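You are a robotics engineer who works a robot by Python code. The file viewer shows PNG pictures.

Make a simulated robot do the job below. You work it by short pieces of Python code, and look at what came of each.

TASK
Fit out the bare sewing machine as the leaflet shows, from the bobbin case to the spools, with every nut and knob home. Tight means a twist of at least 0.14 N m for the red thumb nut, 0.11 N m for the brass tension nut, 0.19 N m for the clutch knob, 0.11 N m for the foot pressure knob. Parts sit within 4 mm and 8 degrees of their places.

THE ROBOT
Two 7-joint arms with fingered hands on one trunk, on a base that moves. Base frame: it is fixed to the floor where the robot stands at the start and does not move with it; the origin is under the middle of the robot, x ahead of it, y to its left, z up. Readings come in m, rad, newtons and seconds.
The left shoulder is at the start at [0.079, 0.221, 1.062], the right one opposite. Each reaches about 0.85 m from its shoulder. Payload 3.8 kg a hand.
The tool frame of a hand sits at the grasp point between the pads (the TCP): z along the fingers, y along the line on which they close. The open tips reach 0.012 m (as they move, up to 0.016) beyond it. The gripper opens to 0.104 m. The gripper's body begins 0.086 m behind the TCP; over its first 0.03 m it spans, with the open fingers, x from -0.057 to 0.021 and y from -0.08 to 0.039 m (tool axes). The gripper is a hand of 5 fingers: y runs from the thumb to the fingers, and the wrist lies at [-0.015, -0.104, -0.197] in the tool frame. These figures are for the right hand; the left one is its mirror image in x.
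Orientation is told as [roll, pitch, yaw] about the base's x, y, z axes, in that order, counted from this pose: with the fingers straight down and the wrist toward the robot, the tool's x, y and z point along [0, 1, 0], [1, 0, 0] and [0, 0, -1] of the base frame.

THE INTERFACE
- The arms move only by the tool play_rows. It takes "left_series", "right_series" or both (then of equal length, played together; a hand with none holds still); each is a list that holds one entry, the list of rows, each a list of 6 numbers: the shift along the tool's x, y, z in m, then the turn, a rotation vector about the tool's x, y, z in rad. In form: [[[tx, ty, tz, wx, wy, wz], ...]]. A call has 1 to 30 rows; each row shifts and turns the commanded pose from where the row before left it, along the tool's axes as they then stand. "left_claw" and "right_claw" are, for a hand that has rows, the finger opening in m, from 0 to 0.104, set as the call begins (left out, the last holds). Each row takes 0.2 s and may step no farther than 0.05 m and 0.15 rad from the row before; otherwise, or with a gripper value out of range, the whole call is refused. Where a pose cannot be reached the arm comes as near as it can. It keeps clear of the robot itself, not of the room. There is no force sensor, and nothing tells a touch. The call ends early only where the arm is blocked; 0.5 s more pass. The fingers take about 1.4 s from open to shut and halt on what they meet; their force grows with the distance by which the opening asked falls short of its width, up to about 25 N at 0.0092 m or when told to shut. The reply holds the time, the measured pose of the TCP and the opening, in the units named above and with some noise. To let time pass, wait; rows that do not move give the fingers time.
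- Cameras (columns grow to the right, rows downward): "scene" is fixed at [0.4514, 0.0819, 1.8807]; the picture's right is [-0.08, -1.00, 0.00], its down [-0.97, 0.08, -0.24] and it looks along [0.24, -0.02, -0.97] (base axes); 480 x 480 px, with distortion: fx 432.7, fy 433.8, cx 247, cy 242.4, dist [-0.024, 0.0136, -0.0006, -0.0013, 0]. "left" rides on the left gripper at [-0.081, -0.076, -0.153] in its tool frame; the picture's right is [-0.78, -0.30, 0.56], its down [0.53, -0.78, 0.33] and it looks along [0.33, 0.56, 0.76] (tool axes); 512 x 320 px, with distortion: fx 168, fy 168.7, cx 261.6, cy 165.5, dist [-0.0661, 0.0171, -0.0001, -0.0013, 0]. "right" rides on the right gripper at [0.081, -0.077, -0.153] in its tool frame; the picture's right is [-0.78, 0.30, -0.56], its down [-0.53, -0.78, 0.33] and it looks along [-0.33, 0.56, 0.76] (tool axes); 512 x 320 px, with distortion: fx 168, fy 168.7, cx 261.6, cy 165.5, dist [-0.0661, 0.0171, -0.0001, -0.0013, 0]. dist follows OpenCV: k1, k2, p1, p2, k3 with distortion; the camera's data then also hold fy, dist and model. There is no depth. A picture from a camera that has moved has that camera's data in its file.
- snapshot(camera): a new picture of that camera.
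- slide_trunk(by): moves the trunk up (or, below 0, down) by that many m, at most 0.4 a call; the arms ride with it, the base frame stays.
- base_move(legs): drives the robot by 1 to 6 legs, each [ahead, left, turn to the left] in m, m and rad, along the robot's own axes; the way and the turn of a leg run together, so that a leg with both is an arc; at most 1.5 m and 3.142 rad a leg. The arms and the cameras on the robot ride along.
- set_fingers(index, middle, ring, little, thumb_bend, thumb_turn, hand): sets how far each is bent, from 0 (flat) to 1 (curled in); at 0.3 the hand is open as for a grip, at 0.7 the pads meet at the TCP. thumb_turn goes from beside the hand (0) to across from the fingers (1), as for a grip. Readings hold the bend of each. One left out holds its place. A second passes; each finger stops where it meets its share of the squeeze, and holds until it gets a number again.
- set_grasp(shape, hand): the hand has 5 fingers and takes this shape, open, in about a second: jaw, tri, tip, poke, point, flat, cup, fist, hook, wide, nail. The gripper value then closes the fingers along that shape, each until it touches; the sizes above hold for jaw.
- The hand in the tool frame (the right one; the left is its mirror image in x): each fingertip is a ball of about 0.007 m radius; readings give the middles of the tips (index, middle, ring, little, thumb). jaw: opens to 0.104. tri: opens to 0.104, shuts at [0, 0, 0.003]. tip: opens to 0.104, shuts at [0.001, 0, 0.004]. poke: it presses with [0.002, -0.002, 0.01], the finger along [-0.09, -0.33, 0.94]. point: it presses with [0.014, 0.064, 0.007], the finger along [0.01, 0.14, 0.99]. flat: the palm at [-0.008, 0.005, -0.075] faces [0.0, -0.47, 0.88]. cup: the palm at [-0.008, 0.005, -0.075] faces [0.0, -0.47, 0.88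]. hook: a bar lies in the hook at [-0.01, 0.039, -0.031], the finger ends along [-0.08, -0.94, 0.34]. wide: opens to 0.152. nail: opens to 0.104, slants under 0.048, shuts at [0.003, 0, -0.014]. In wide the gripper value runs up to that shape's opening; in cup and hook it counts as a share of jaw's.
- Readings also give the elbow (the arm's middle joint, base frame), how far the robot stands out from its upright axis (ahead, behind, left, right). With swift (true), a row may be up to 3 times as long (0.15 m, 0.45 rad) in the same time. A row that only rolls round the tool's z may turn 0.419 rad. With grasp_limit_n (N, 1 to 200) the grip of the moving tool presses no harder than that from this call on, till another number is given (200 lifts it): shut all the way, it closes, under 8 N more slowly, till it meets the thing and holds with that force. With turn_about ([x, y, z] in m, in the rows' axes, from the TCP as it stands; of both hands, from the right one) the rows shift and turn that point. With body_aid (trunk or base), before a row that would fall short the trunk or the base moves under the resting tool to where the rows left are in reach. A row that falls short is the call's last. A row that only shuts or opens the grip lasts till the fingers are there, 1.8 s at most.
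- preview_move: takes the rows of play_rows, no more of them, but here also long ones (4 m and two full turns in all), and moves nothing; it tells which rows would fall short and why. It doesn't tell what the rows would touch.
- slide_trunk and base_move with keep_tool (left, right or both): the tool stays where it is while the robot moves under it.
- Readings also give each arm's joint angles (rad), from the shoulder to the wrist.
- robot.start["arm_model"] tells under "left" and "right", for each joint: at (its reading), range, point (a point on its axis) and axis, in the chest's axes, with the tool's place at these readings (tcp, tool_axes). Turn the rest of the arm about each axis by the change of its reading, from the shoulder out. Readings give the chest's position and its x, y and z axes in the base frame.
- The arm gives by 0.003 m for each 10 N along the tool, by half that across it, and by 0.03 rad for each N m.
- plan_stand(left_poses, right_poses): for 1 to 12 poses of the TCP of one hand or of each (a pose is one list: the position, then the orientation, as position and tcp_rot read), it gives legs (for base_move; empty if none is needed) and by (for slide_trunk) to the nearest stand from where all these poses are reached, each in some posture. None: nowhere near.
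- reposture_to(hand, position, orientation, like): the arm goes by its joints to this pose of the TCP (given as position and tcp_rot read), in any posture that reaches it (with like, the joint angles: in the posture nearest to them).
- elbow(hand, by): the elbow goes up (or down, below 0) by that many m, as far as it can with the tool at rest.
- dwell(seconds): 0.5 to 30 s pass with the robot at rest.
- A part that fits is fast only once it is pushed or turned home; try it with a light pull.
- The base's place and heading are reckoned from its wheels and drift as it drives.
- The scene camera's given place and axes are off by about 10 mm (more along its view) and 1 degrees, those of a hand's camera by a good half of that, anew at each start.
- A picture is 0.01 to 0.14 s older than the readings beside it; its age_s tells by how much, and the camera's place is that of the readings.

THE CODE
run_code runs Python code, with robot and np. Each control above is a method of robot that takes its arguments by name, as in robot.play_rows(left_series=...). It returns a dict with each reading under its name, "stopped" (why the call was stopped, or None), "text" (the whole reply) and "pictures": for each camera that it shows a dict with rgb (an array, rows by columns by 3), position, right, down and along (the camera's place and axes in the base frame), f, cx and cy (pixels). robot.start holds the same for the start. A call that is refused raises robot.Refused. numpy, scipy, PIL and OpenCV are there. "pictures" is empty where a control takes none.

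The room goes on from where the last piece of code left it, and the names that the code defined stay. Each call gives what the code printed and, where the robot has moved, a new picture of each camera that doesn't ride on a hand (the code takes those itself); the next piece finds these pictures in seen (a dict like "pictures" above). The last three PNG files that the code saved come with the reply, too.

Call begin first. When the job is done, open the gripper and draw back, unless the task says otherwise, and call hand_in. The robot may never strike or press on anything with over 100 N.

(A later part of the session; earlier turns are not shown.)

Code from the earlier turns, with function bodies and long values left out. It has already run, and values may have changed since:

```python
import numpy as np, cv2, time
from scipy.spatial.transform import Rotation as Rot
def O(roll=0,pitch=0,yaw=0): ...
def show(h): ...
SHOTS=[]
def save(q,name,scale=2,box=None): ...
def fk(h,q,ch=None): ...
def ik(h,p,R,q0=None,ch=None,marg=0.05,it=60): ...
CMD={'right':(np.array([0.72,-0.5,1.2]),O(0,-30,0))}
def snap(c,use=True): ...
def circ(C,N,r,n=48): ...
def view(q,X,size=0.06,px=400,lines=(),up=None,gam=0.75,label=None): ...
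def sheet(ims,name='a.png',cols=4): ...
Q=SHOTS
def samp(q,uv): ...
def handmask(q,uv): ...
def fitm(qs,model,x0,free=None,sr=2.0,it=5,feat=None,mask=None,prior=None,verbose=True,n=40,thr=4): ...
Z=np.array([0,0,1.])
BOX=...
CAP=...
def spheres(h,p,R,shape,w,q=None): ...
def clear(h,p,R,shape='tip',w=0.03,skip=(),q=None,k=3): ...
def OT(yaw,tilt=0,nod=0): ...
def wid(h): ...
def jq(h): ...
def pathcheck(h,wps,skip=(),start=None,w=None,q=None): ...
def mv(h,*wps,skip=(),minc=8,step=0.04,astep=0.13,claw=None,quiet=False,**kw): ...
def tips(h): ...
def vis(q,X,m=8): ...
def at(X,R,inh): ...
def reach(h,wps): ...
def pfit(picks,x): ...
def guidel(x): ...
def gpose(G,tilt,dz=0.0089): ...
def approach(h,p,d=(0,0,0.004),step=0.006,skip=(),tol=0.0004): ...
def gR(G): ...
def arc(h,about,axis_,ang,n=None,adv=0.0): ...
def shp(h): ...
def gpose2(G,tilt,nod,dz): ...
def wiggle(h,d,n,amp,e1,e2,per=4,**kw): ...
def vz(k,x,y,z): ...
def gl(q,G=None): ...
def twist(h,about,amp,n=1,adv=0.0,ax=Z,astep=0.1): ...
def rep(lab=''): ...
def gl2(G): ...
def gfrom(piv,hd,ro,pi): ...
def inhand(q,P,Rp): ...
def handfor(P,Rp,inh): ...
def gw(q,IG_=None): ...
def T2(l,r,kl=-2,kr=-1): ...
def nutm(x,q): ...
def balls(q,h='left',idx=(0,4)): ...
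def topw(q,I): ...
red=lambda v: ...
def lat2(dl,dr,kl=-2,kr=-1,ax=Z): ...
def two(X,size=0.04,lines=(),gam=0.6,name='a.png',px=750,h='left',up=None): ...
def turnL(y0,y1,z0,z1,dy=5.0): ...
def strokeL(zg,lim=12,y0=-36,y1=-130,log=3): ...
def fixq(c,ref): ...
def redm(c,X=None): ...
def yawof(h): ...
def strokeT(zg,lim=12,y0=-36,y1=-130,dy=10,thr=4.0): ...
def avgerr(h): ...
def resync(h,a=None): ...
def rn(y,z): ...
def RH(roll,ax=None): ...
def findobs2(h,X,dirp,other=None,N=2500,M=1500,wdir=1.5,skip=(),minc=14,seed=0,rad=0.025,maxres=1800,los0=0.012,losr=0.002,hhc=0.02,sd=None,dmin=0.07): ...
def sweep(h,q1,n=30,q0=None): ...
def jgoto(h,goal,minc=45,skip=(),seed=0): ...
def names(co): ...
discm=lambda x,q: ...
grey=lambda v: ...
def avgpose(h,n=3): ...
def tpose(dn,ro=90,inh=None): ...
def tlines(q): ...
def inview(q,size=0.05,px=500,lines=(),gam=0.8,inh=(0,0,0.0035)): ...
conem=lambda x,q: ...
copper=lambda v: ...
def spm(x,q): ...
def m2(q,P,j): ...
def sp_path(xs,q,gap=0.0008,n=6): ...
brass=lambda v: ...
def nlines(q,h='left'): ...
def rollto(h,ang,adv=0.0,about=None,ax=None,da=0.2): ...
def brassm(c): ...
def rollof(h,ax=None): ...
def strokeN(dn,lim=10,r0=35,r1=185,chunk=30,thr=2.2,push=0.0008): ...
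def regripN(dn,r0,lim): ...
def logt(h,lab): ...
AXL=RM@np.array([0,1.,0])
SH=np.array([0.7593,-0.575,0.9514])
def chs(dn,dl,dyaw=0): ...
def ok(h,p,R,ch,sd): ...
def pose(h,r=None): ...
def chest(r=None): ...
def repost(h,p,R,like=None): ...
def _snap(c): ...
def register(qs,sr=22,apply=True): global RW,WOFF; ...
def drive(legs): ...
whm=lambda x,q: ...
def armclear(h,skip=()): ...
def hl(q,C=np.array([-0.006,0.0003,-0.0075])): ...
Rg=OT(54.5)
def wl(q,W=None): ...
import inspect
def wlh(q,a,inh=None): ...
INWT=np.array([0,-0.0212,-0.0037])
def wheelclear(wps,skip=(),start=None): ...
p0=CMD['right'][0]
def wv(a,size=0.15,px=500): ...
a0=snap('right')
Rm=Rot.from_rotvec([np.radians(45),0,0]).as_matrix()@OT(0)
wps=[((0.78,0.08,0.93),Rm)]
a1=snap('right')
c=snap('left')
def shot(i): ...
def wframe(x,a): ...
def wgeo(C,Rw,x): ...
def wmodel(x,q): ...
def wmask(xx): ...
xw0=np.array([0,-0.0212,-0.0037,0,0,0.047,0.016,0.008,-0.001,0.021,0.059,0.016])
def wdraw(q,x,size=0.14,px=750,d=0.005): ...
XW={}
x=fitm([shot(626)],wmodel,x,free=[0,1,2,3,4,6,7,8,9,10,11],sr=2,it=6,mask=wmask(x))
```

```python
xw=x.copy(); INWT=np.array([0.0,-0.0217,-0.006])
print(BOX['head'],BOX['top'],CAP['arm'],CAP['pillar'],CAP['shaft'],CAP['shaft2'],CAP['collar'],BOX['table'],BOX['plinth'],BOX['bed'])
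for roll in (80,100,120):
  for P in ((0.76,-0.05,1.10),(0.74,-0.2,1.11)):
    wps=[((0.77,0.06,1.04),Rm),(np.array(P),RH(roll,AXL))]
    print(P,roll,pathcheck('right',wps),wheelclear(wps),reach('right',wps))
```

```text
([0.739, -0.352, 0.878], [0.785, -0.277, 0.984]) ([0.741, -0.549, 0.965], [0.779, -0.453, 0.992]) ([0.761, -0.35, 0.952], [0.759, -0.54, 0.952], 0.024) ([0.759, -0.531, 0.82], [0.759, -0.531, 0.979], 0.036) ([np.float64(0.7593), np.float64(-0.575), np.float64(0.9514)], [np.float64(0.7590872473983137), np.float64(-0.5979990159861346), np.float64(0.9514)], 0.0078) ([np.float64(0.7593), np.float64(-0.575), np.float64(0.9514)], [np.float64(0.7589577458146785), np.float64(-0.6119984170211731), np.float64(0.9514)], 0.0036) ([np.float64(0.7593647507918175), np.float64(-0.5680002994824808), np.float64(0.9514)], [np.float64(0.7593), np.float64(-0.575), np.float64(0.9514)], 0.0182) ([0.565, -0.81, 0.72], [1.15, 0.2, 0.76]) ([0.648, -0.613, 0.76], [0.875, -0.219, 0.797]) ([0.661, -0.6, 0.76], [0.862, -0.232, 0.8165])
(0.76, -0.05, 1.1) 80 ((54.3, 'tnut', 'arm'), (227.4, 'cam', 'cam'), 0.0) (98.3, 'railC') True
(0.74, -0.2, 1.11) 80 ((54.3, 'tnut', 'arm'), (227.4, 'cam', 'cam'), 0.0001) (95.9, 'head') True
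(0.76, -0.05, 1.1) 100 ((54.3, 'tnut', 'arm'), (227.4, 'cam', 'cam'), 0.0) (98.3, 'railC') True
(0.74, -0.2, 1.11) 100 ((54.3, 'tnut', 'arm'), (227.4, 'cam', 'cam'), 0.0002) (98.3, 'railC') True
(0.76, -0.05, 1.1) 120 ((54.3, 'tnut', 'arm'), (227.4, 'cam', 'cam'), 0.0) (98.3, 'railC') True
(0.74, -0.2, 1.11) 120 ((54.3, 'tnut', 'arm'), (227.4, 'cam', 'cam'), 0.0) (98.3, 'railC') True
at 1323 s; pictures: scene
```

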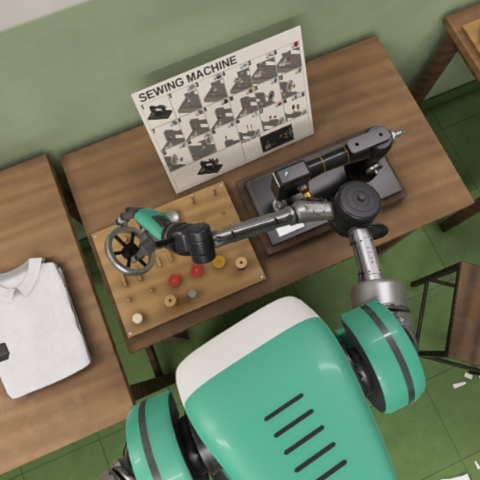

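```python
def wfit(a=None,x=None,show_=True):
    global xw
    a=a or snap('right'); x=(xw if x is None else x).copy()
    x=fitm([a],wmodel,x,free=range(5),sr=2.5,it=5,mask=wmask(x),verbose=False); xw=x
    print('wheel',a['id'],(x[:3]*1e3).round(2),np.degrees(x[3:5]).round(2),(tips('right')[[0,1,4]]*1e3).round(1).tolist(),wid('right'),'nm',a['nm']); return a
wps=[((0.77,0.07,0.97),RH(100,AXL))]; print(wheelclear(wps))
mv('right',*wps,step=0.02,astep=0.08,minc=25); print(resync('right'),armclear('right')); a1=wfit()
ims=[wdraw(a1,xw)]
if abs(xw[4])<0.08 and xw[2]<-0.003:
    wps=[((0.77,0.04,1.08),RH(100,AXL)),((0.76,-0.10,1.10),RH(100,AXL))]; print(wheelclear(wps))
    mv('right',*wps,step=0.025,astep=0.08,minc=25); print(resync('right'),armclear('right')); a2=wfit(); ims.append(wdraw(a2,xw))
sheet(ims,'a.png',2); show('right')
```

```text
(94.4, 'railC')
mv right (49.9, 'tnut', 'arm') (243.9, 'cam', 'cam')
(array([ 0.2, -0. ,  0.1]), array([-0.0028,  0.0017, -0.0053])) ([(61.9, 'table'), (64.7, 'bed')], array([ 0.549, -0.427,  0.887]))
wheel 629 [  0.71 -21.84  -6.55] [-0.2  -1.06] [[8.5, 41.2, 4.7], [-9.6, 42.0, 4.8], [-0.5, -41.1, 4.0]] 0.0672 nm 0
(129.2, 'yellow')
mv right (64.8, 'tnut', 'arm') (248.8, 'thumb', 'cam')
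(array([-1.3,  1.3, -0.8]), array([-0.0032,  0.0001,  0.005 ])) ([(108.3, 'head'), (115.0, 'hstud')], array([ 0.477, -0.558,  1.016]))
wheel 631 [  1.2  -21.78  -6.82] [-0.18 -1.03] [[8.5, 41.2, 4.7], [-9.6, 42.0, 4.8], [0.4, -40.9, 3.2]] 0.0665 nm 82
right p [ 0.758  -0.0983  1.0999] rpy [90.1  9.9 -0.9] w 0.0665 q [ 1.31  1.17 -0.9   2.33  1.13 -0.41  2.14] t 1328.1
at 1328 s; pictures: scene, a.png
```

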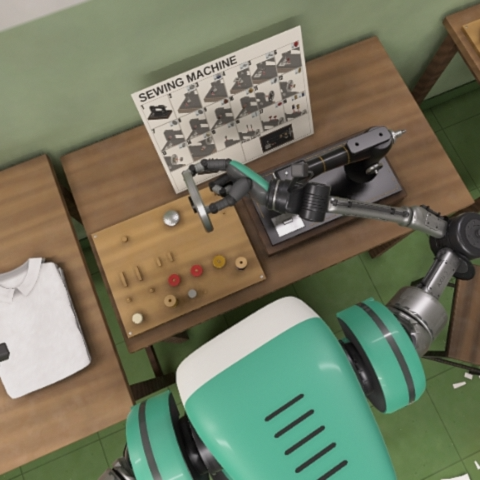

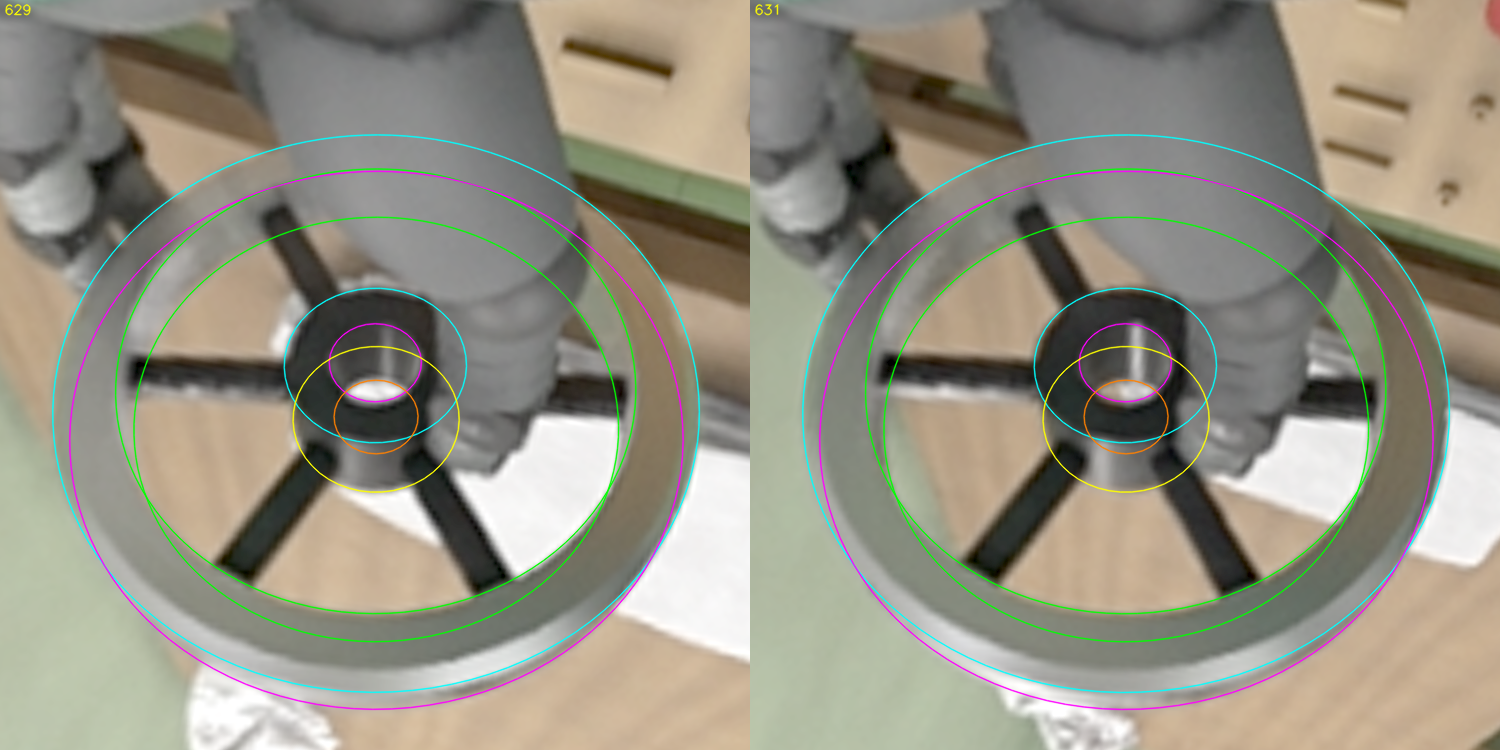

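```python
mv('left',((0.80,0.14,1.10),O(0,-45,-25)))
print(resync('left'),Q[-1]['nm'])
register([snap('left',False),snap('right',False)])
drive([[0,-0.15,0]])
a=wfit(); c=snap('left')
save(np.vstack([a['rgb'],c['rgb']]),'a.png') if False else sheet([cv2.resize(a['rgb'],None,fx=2,fy=2),cv2.resize(c['rgb'],None,fx=2,fy=2)],'a.png',1)
```

```text
mv left (285.2, 'side', 'thumb') (205.0, 'thumb', 'index')
(array([-0.4,  1.1, -1.2]), array([ 0.0022, -0.0007, -0.0031])) 121
reg [0.58 0.03 1.49] n [121, 82] med px 0.03 nuis [-0.3  0.3 -0.4  0.1 -0.3  0.1  0.3 -0.3 -0.6 -0.3  0.8 -0.5]
None [0.3313, -0.1301, 0.335]
reg [ 0.46  0.82 -0.47] n [134, 104] med px 0.03 nuis [-0.1 -0.3  0.2 -1.7 -0.2 -1.6  0.1  0.3 -0.6  0.2  0.9  0.9]
right (array([-0.2,  0.4, -0.4]), array([-0.001 , -0.0007, -0.0018])) 104 [ 0.0001  0.0003 -0.0006  0.0002  0.001   0.0009]
right p [ 0.7591 -0.25    1.0996] rpy [90.2  9.9 -0.9] w 0.0663 q [ 1.31  1.17 -0.9   2.33  1.13 -0.42  2.13] t 1332.1
left (array([ 0.1, -0.9, -0.3]), array([0.0022, 0.0013, 0.0026])) 134 [-0.0002 -0.0003  0.0002 -0.0017 -0.0002 -0.0014]
left p [ 0.7996 -0.0083  1.0999] rpy [  0.1 -44.9 -24.7] w 0.0001 q [ 0.58  2.31 -0.22  2.34  2.34  0.18 -0.11] t 1332.1
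chest [ 0.3145 -0.2297  1.0718]
wheel 639 [  1.73 -21.97  -6.79] [-0.44 -1.08] [[8.5, 41.2, 4.7], [-9.5, 40.8, 4.5], [1.4, -39.9, 2.7]] 0.0663 nm 104
at 1332 s; pictures: scene, a.png
```

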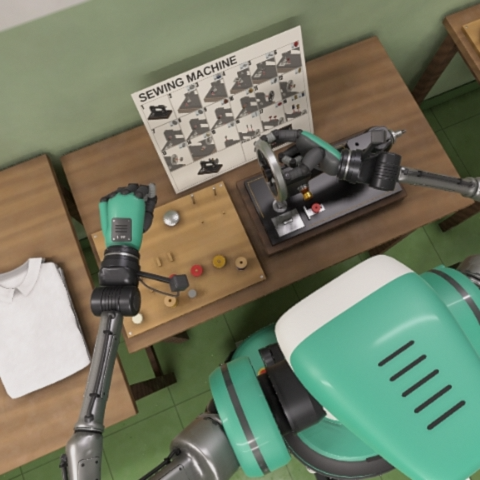

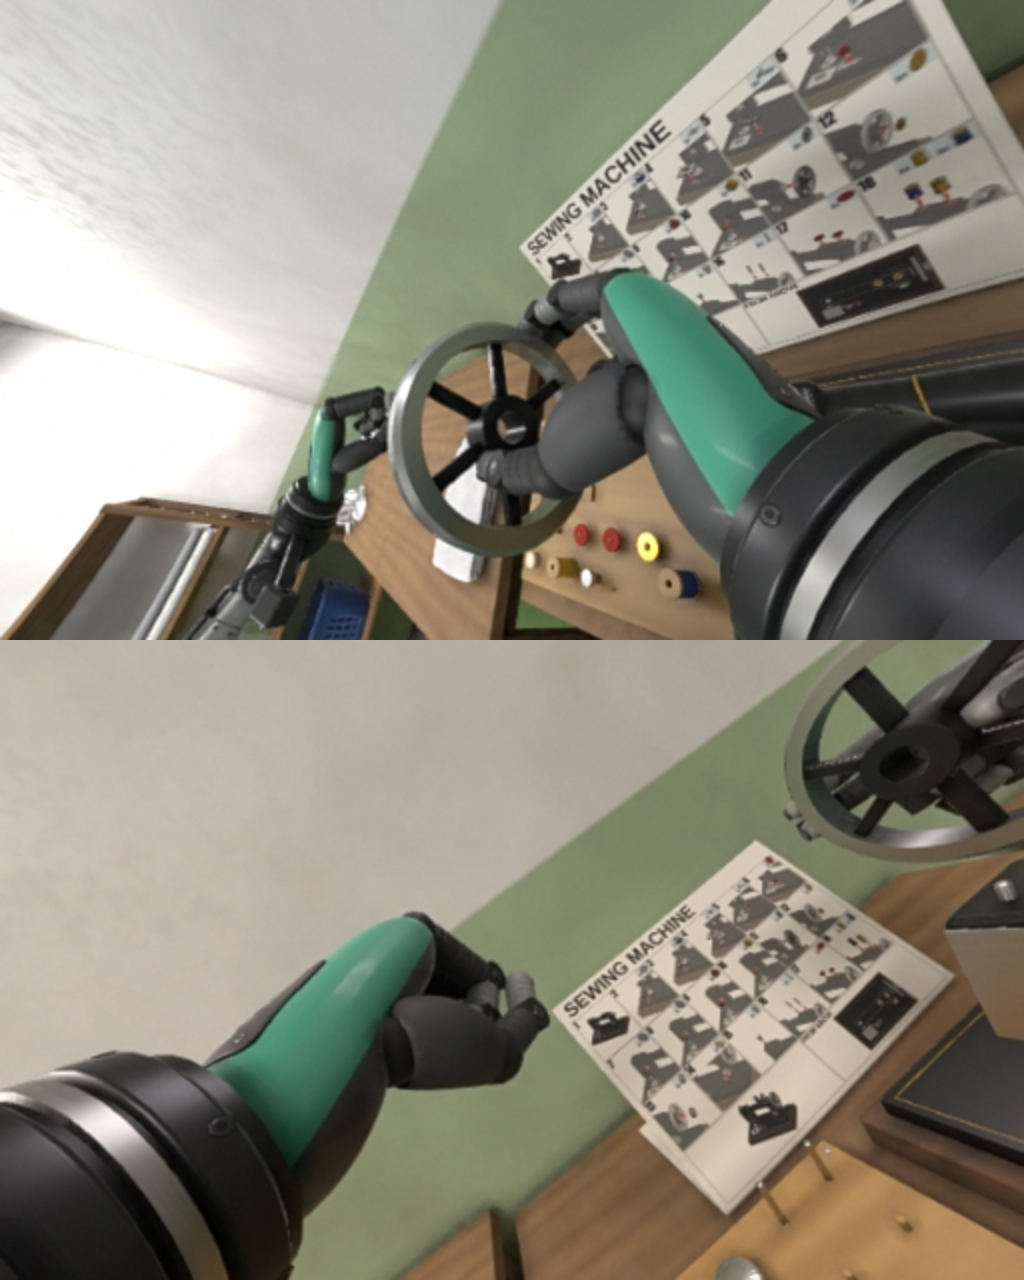

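```python
Xc=np.array([0.42,-0.85,0.75]); cand=[]
for q in Q:
    if q['cam']!='scene' and vis(q,Xc,25): cand.append(q)
print([(q['id'],q['cam'],q['position'].round(2).tolist()) for q in cand][:60],len(cand))
Rs=RH(100,AXL); ps=at(SH-AXL*0.06,Rs,INWT); qq,e=ik('right',ps,Rs,jq('right'),chest()); print(ps,qq.round(2),e,fk('right',qq)[2][[3,5]])
```

```text
[(119, 'left', [0.55, -0.14, 0.95])] 1
[ 0.7802 -0.6292  0.9476] [ 2.7   1.84 -2.52  1.57  2.81 -1.04  0.13] 0.024569351086817764 [[ 0.3316 -0.737   0.9992]
 [ 0.6494 -0.8175  0.9678]]
at 1332 s; pictures: none, as the robot has not moved
```

```python
cand=[]
for q in Q:
    if q['cam']!='scene':
        for Xc in ([0.42,-0.85,0.75],[0.3,-0.9,0.8],[0.5,-1.0,0.8],[0.45,-0.8,0.45]):
            if vis(q,np.array(Xc),5): cand.append(q); break
print([(q['id'],q['cam']) for q in cand])
sc=robot.start['pictures']['scene']['rgb']
ims=[cv2.resize(q['rgb'],None,fx=1.5,fy=1.5) for q in cand[::max(1,len(cand)//4)][:4]]
sheet(ims,'a.png',2); sheet([cv2.resize(sc,None,fx=2,fy=2)],'b.png',1)
for roll in (40,60,80,100,120,140):
  for d in (0.0,0.06):
    Rs=RH(roll,AXL); ps=at(SH-AXL*(0.022+d),Rs,INWT); best_=[]
    for s in range(12):
        q0=jq('right') if s==0 else np.random.default_rng(s).uniform(-2,2,7)*[1,1,1,0,1,0.5,1]+[0,0,0,1.5,0,0,0]
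        qq,e=ik('right',ps,Rs,q0,chest())
        if e<1e-3: best_.append((qq.round(1).tolist(),fk('right',qq)[2][3].round(2).tolist()))
    print(roll,d,len(best_),best_[:2])
```

```text
[(106, 'left'), (108, 'left'), (109, 'left'), (111, 'left'), (113, 'left'), (115, 'left'), (117, 'left'), (119, 'left'), (122, 'left'), (125, 'left'), (126, 'left'), (127, 'left'), (128, 'left'), (129, 'left'), (130, 'left'), (132, 'left'), (134, 'left'), (136, 'left'), (138, 'left'), (191, 'left'), (192, 'left'), (193, 'left'), (194, 'left'), (195, 'left'), (196, 'left'), (197, 'left'), (198, 'left'), (199, 'left'), (200, 'left'), (266, 'left'), (267, 'left'), (268, 'left'), (269, 'left'), (270, 'left'), (271, 'left'), (272, 'left'), (273, 'left'), (274, 'left'), (275, 'left'), (276, 'left'), (277, 'left'), (311, 'left'), (313, 'left'), (318, 'left'), (324, 'left'), (328, 'left'), (332, 'left'), (450, 'left'), (451, 'left'), (452, 'left'), (453, 'left'), (454, 'left'), (455, 'left'), (456, 'left'), (457, 'left'), (458, 'left'), (459, 'left')]
40 0.0 9 [([1.3, 1.4, -1.5, 1.3, 0.6, 1.5, 1.8], [0.42, -0.73, 1.02]), ([1.2, 1.4, -1.4, 1.3, 0.6, 1.5, 1.8], [0.42, -0.73, 1.02])]
40 0.06 9 [([1.3, 1.3, -1.5, 1.0, 0.6, 1.6, 1.9], [0.44, -0.73, 1.01]), ([1.2, 1.3, -1.3, 1.0, 0.6, 1.6, 2.0], [0.44, -0.73, 1.01])]
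60 0.0 8 [([1.2, 1.5, -1.4, 1.4, 0.5, 1.3, 2.1], [0.4, -0.74, 1.04]), ([1.0, 1.5, -1.1, 1.4, 0.5, 1.3, 2.1], [0.4, -0.74, 1.03])]
60 0.06 9 [([1.1, 1.4, -1.2, 1.2, 0.5, 1.4, 2.2], [0.41, -0.74, 1.02]), ([1.0, 1.4, -1.1, 1.2, 0.4, 1.4, 2.2], [0.41, -0.74, 1.02])]
80 0.0 12 [([0.9, 1.6, -1.1, 1.5, 0.4, 1.1, 2.5], [0.38, -0.74, 1.05]), ([0.6, 1.6, -0.8, 1.5, 0.4, 1.1, 2.5], [0.38, -0.74, 1.05])]
80 0.06 12 [([0.9, 1.5, -1.0, 1.3, 0.3, 1.2, 2.6], [0.39, -0.74, 1.04]), ([0.6, 1.5, -0.7, 1.3, 0.3, 1.2, 2.6], [0.39, -0.74, 1.03])]
100 0.0 10 [([0.1, 1.8, -0.4, 1.6, 0.5, 1.0, 2.7], [0.39, -0.74, 1.11]), ([-0.1, 1.3, 0.3, 1.6, 2.8, -1.0, 0.1], [0.35, -0.73, 0.98])]
100 0.06 10 [([0.0, 1.6, -0.2, 1.3, 0.2, 1.2, 2.9], [0.38, -0.74, 1.07]), ([0.0, 1.3, 0.2, 1.3, 2.8, -1.2, 0.1], [0.37, -0.73, 0.99])]
120 0.0 12 [([2.5, 1.7, -2.4, 1.6, 2.8, -1.0, 0.4], [0.36, -0.74, 1.04]), ([-0.2, 2.3, -0.4, 1.6, 0.8, 1.2, 2.8], [0.46, -0.69, 1.2])]
120 0.06 11 [([-0.3, 2.1, -0.3, 1.4, 0.6, 1.3, 2.9], [0.44, -0.71, 1.17]), ([-0.2, 1.5, 0.3, 1.4, 2.8, -1.2, 0.4], [0.37, -0.74, 1.03])]
140 0.0 10 [([1.1, 1.6, -1.1, 1.6, 2.7, -1.1, 0.8], [0.37, -0.74, 1.06]), ([-0.9, 1.5, 1.0, 1.6, 2.7, -1.1, 0.8], [0.37, -0.74, 1.05])]
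140 0.06 10 [([1.3, 1.6, -1.2, 1.3, 2.7, -1.3, 0.7], [0.38, -0.74, 1.06]), ([-1.0, 1.6, 1.0, 1.3, 2.7, -1.3, 0.7], [0.38, -0.74, 1.06])]
at 1332 s; pictures: a.png, b.png
```

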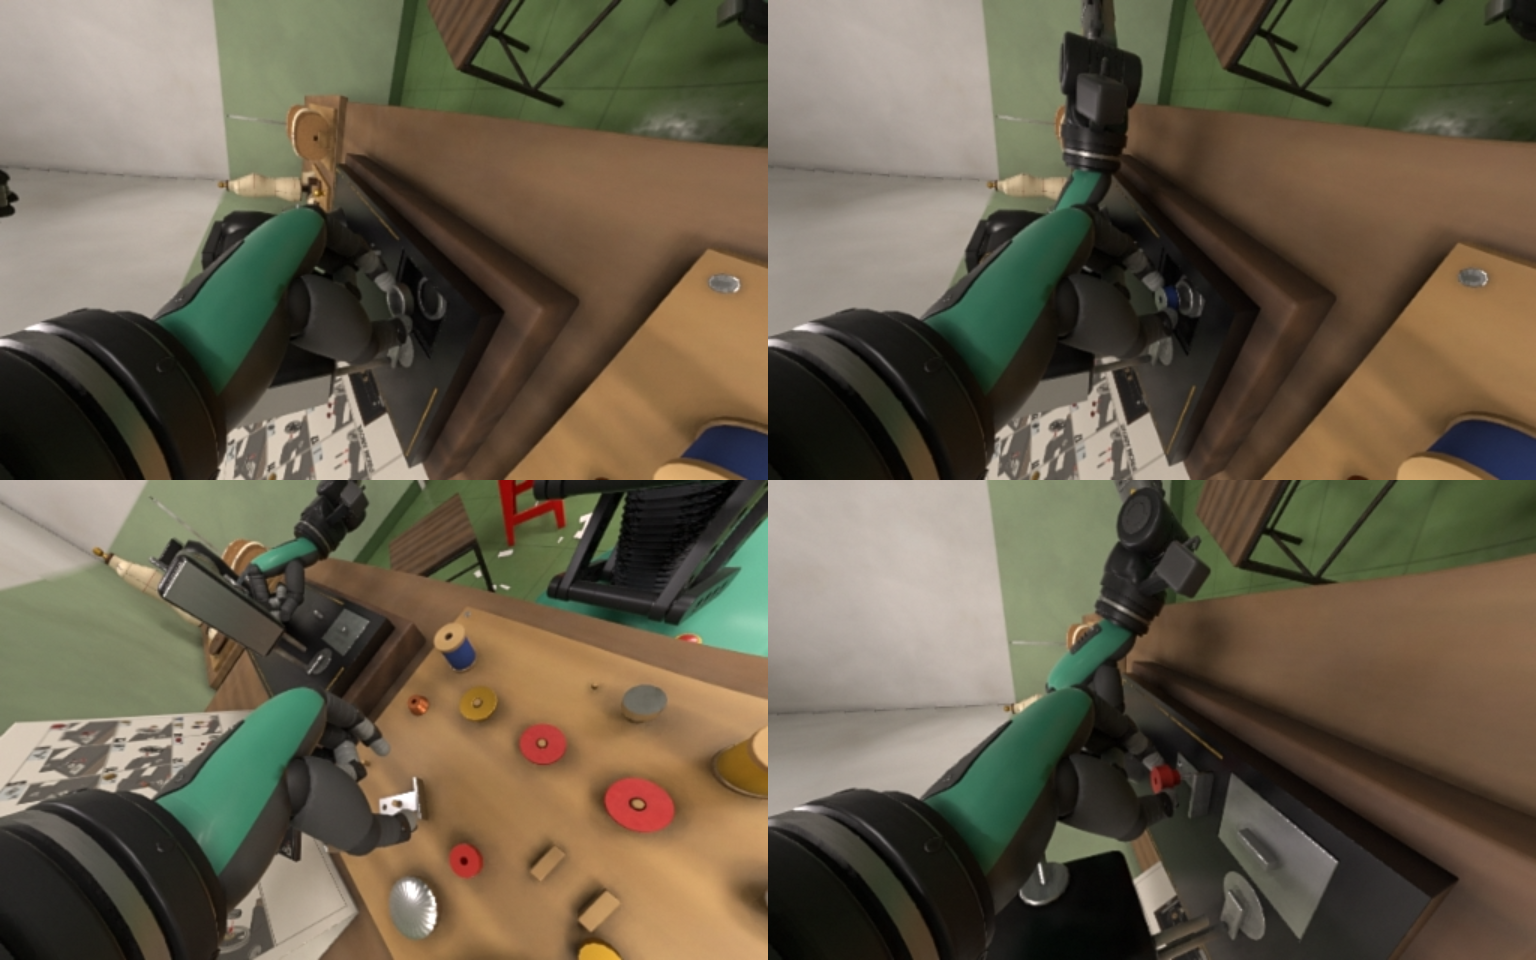

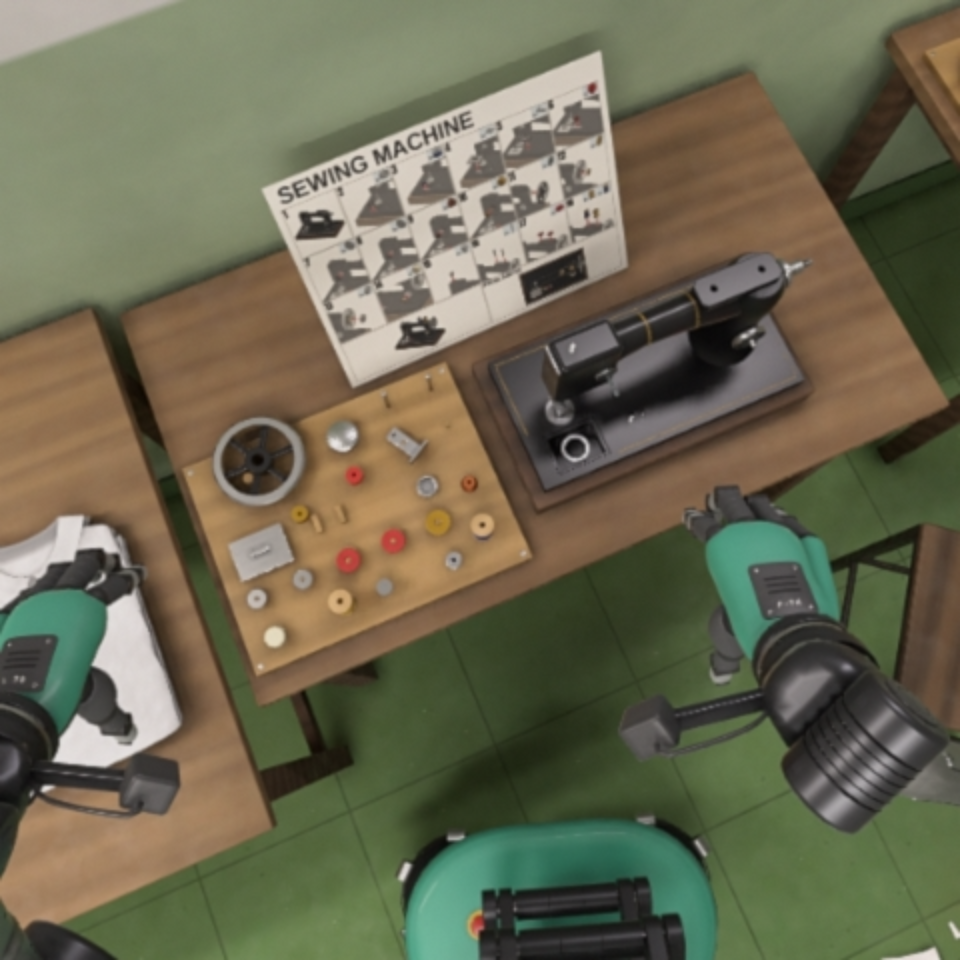

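```python
def wtarget(d,roll,x=None,off=(0,0,0)):
    "hand pose that puts the hub's inner face d short of the collar, on the axis"
    x=xw if x is None else x; Rl=Rot.from_rotvec([x[3],x[4],0]).as_matrix(); Rw=RH(roll,AXL); R=Rw@Rl.T
    C=SH+np.array(off)-AXL*(d+x[9]); return C-R@x[:3],R
ps,Rs=wtarget(0.037+0.04,75)
wps=[((0.76,-0.33,1.11),RH(75,AXL)),((ps[0],ps[1],1.11),Rs),(ps,Rs)]
print(ps,pathcheck('right',wps),wheelclear(wps),reach('right',wps))
mv('right',*wps[:2],step=0.025,astep=0.08,minc=25); print(resync('right'),armclear('right')); a1=wfit()
ps,Rs=wtarget(0.037+0.04,75)
mv('right',(ps,Rs),step=0.02,astep=0.08,minc=20); print(resync('right'),armclear('right')); a2=wfit(); show('right')
sheet([cv2.resize(a2['rgb'],None,fx=2,fy=2)],'a.png',1)
obs=findobs2('left',SH-AXL*0.025,[-0.85,0.45,0.15],other=[(*wtarget(d,75),'tri',0.067,jq('right')) for d in (0,0.05)],skip=('shaft','shaft2','collar'),rad=0.02)
```

```text
[ 0.78   -0.6659  0.9555] ((45.4, 'shaft2', 'thumb'), (219.4, 'index', 'thumb'), 0.0002) (37.6, 'shaft2') True
mv right (49.0, 'top', 'palm') (219.4, 'index', 'thumb')
(array([-0.2,  0.7,  1.3]), array([0.0044, 0.0001, 0.003 ])) ([(159.7, 'table'), (213.4, 'plinth')], array([ 0.424, -0.7  ,  0.935]))
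wheel 642 [  0.61 -22.34  -6.73] [-0.23 -1.51] [[8.5, 41.2, 4.7], [-9.5, 40.8, 4.5], [-0.9, -41.8, 3.0]] 0.066 nm 12
mv right (45.3, 'shaft2', 'thumb') (620.9, 'index', 'thumb')
(array([-0.6,  1.2, -0.4]), array([-0.0043,  0.0002, -0.0021])) ([(96.0, 'table'), (166.5, 'plinth')], array([ 0.419, -0.667,  0.878]))
wheel 644 [  0.16 -22.32  -6.97] [ 0.07 -1.89] [[8.5, 41.2, 4.7], [-9.1, 41.6, 3.6], [-1.7, -41.5, 3.2]] 0.0655 nm 28
right p [ 0.7796 -0.6647  0.9564] rpy [ 91.7 -15.1  -0.2] w 0.0655 q [ 0.44  0.82  0.4   1.17  2.37 -1.48 -0.04] t 1338.8
at 1339 s; pictures: scene, a.png
```

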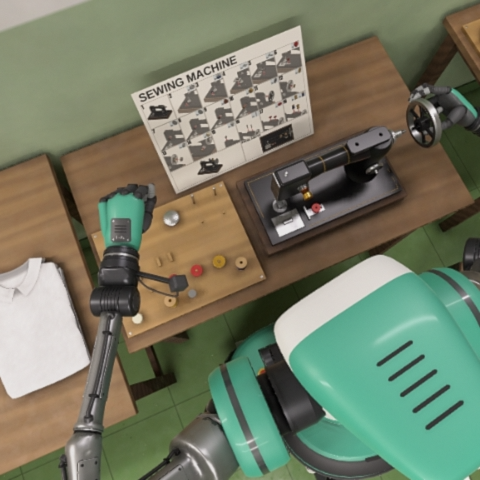

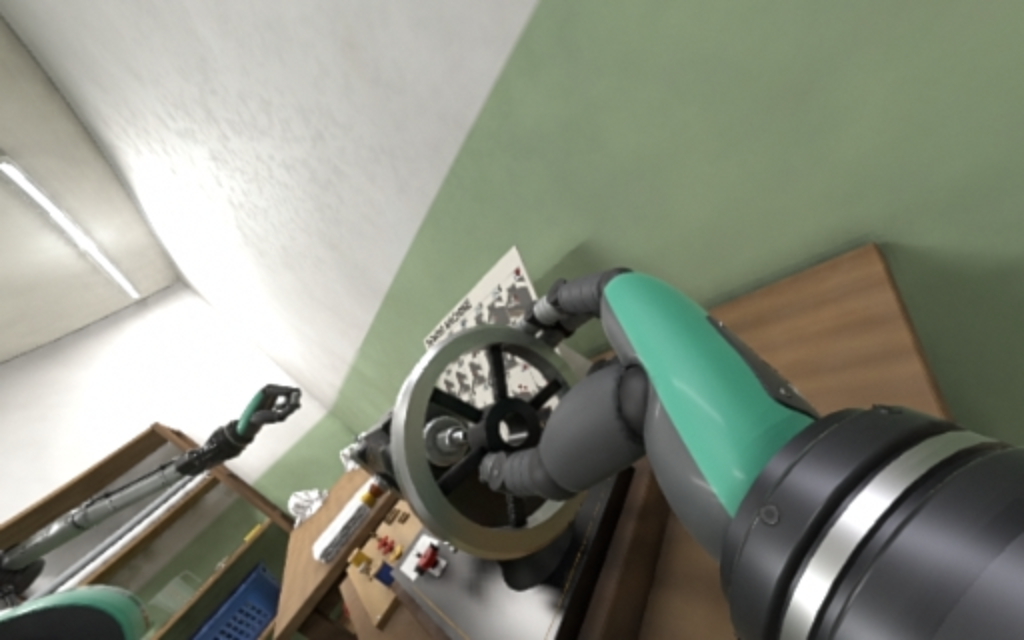

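```python
oth_=[(*wtarget(d,75),'tri',0.067,jq('right')) for d in (0,0.05)]
sds=[jq('left'),np.array([1.0,1.0,-1.0,1.0,0.5,0,0]),np.array([-1.0,1.5,0.5,1.0,2.0,0,0]),np.array([0,1.5,0,1.0,1.5,0,1.5])]
import time; t=time.time()
OB={}
for k,dp in enumerate(([-0.75,0.65,0.1],[-0.5,0.6,0.6])):
    OB[k]=findobs2('left',SH-AXL*0.025,dp,other=oth_,skip=('shaft','shaft2','collar'),rad=0.015,N=6000,sd=sds,seed=k); print(time.time()-t)
```

```text
obs s 7.46 [ 0.828 -0.497  1.062] [ 73. -54. -79.] D 0.139 dir [-0.73  0.65  0.21] uv [459. 106.] q [ 1.5 -0.2 -1.5  1.5 -0.6 -1.2  0.9]
obs s 7.46 [ 0.698 -0.641  1.084] [  93.   -8. -136.] D 0.165 dir [-0.72  0.67  0.21] uv [448. 233.] q [ 1.8 -0.2 -1.6  1.5 -0.5 -0.2  0.6]
obs s 7.46 [ 0.774 -0.576  1.099] [  92.  -49. -125.] D 0.156 dir [-0.74  0.64  0.21] uv [450. 238.] q [ 1.3 -0.2 -1.2  1.5 -1.  -0.4  1. ]
11.763930082321167
obs s 7.50 [ 0.846 -0.589  1.082] [ 55. -42. -94.] D 0.156 dir [-0.51  0.61  0.61] uv [463. 195.] q [ 1.9 -0.2 -1.6  1.2  0.  -0.5  1. ]
obs s 7.50 [ 0.851 -0.578  1.073] [ 29. -63. -74.] D 0.159 dir [-0.51  0.61  0.61] uv [456. 277.] q [ 1.5 -0.2 -1.3  1.3 -0.4 -0.5  1.2]
obs s 7.50 [ 0.86  -0.522  1.027] [-24. -58. -11.] D 0.168 dir [-0.51  0.61  0.61] uv [436. 277.] q [ 1.2 -0.2 -1.1  1.5 -0.5 -0.9  1.4]
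27.753636121749878
at 1339 s; pictures: none, as the robot has not moved
```

```python
for p,R,q in OB[0]:
    wps=[((0.78,-0.2,1.15),Rot.from_matrix(CMD['left'][1]).as_matrix()@Rot.from_rotvec(0.5*Rot.from_matrix(CMD['left'][1].T@R).as_rotvec()).as_matrix()),(p+Z*0.04,R),(p,R)]
    print(clear('left',p,R,'fist',0.03,q=q),fk('left',q)[2][[3,5]].round(2).tolist(),pathcheck('left',wps),reach('left',wps))
```

```text
[(39.4, 'top', 'palm'), (54.9, 'pillar', 'thumb'), (57.1, 'arm', 'wrist')] [[0.63, -0.09, 0.98], [0.62, -0.41, 1.02]] ((39.4, 'top', 'palm'), (150.2, 'cam', 'thumb'), 0.1817) False
[(72.2, 'pillar', 'cam'), (76.0, 'arm', 'cam'), (78.6, 'top', 'cam')] [[0.63, -0.1, 1.07], [0.64, -0.43, 1.07]] ((72.2, 'pillar', 'cam'), (119.6, 'thumb', 'thumb'), 0.2857) False
[(45.8, 'top', 'wrist'), (51.2, 'tnut', 'arm'), (54.6, 'head', 'arm')] [[0.6, -0.09, 0.93], [0.66, -0.4, 1.03]] ((45.8, 'top', 'wrist'), (138.7, 'thumb', 'index'), 0.189) False
at 1339 s; pictures: scene
```

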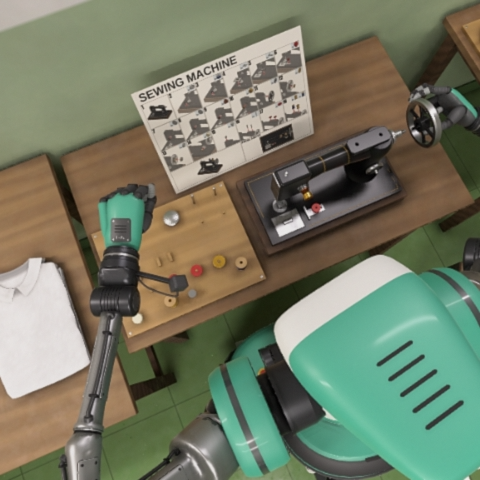

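```python
p,R,q=OB[0][1]; S,r_,N=spheres('left',p,R,'fist',0.03,q)
Wp=np.vstack([circ(SH-AXL*d,AXL,0.06,48) for d in np.linspace(0,0.11,12)])
print((np.linalg.norm(S[:,None]-Wp[None],axis=2)-r_[:,None]).min())
jgoto('left',OB[0][1]); print(resync('left'),Q[-1]['nm']); show('left'); print(armclear('left'),chest()[0])
a=wfit(); c=snap('left'); c['hand']=a
def shl(q=None,S=None):
    S=SH if S is None else S
    return [circ(S,AXL,0.018),circ(S,AXL,0.0075),circ(S-AXL*0.023,AXL,0.0075),circ(S-AXL*0.037,AXL,0.0035)]
sheet([view(q,SH-AXL*0.05,0.16,750,shl()+[t[0] for t in wgeo(*wframe(xw,a),xw)[1:5]],gam=0.6) for q in (a,c)],'a.png',2); print(a['nm'],c['nm'])
```

```text
0.06718834216638207
via [ 0.8   -0.009  1.1  ] [ 0.695 -0.579  1.212] (131.6, 'side', 'arm', 0.5) 255.2
mv left (72.2, 'pillar', 'cam') (119.6, 'thumb', 'thumb')
(array([-0.3,  0.1, -0.9]), array([ 0.0013,  0.0004, -0.0031])) 0
left p [ 0.6984 -0.641   1.0836] rpy [  93.    -8.  -135.7] w 0.0001 q [ 1.8  -0.21 -1.53  1.44 -0.39 -0.23  0.44] t 1344.7
([(95.0, 'head'), (96.7, 'top')], array([ 0.632, -0.098,  1.059])) [ 0.3147 -0.2294  1.0727]
wheel 646 [  1.64 -22.45  -6.86] [ 0.05 -1.62] [[8.5, 41.2, 4.7], [-9.8, 39.9, 4.3], [1.5, -41.5, 3.6]] 0.0659 nm 28
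28 0
at 1345 s; pictures: scene, a.png
```

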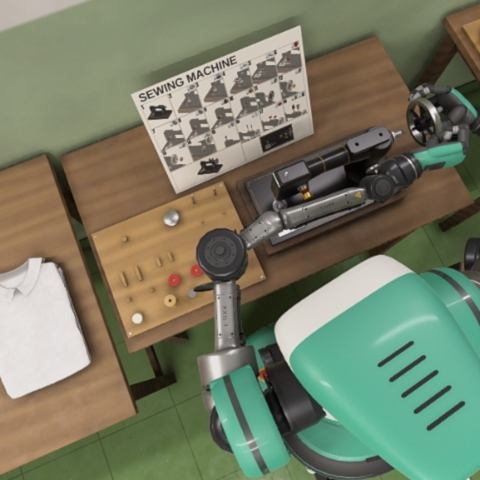

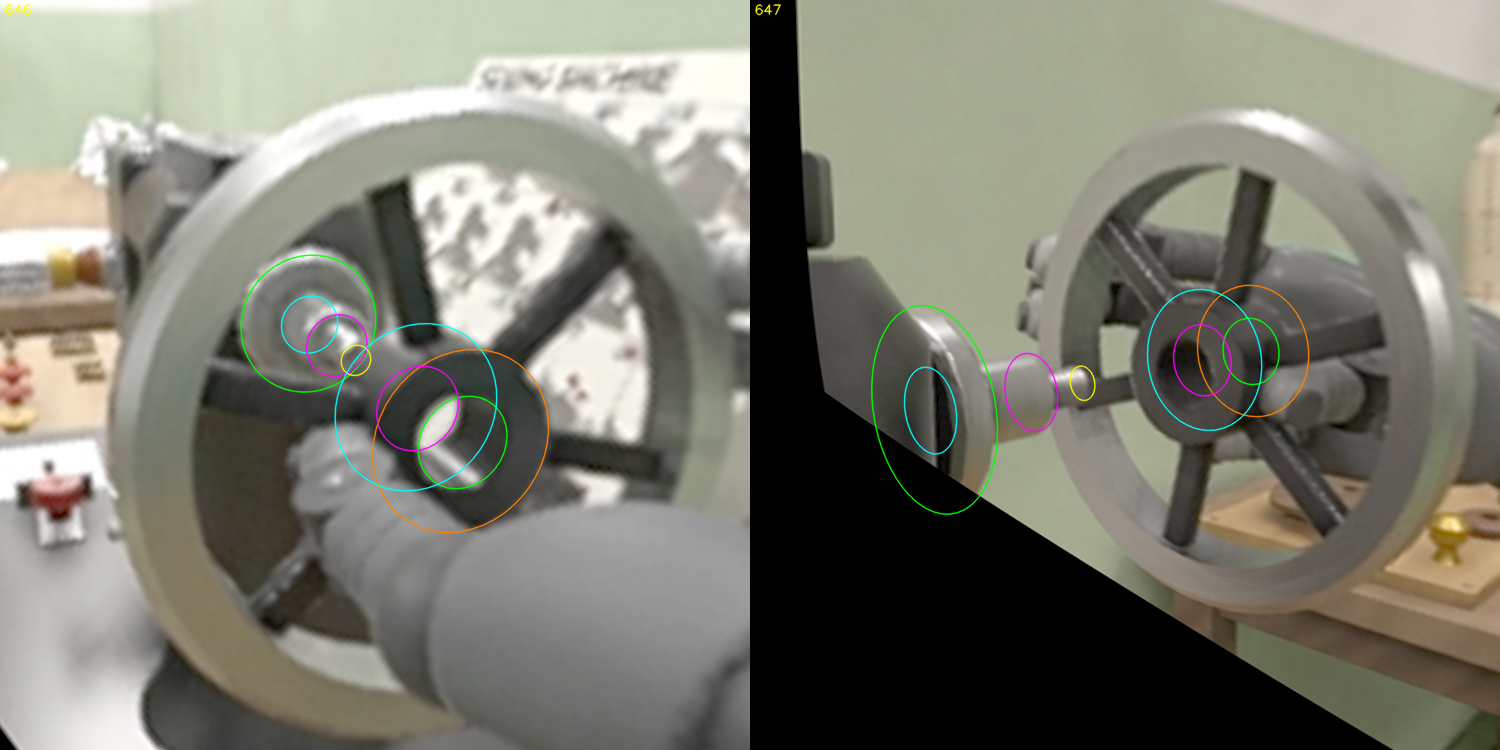

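```python
ps,Rs=wtarget(0.037+0.012,75)
mv('right',(ps,Rs),step=0.008,skip=('shaft2',)); resync('right')
a=wfit(); c=snap('left'); c['hand']=a; WA,WC=a,c
sheet([view(q,SH-AXL*0.035,0.09,750,(),gam=0.6) for q in (a,c)]+[view(q,SH-AXL*0.035,0.09,750,shl()+[t[0] for t in wgeo(*wframe(xw,a),xw)[1:5]],gam=0.6) for q in (a,c)],'a.png',2); print(a['nm'],c['nm'],a['position'],c['position'])
```

```text
mv right (30.4, 'shaft', 'thumb') (115.3, 'thumb', 'thumb')
wheel 649 [  0.77 -22.32  -6.85] [ 0.18 -2.23] [[8.5, 41.2, 4.7], [-9.8, 39.9, 4.3], [-1.3, -42.0, 3.4]] 0.0659 nm 26
26 0 [ 0.6867 -0.7978  1.0132] [ 0.6375 -0.4883  0.9818]
at 1346 s; pictures: scene, a.png
```

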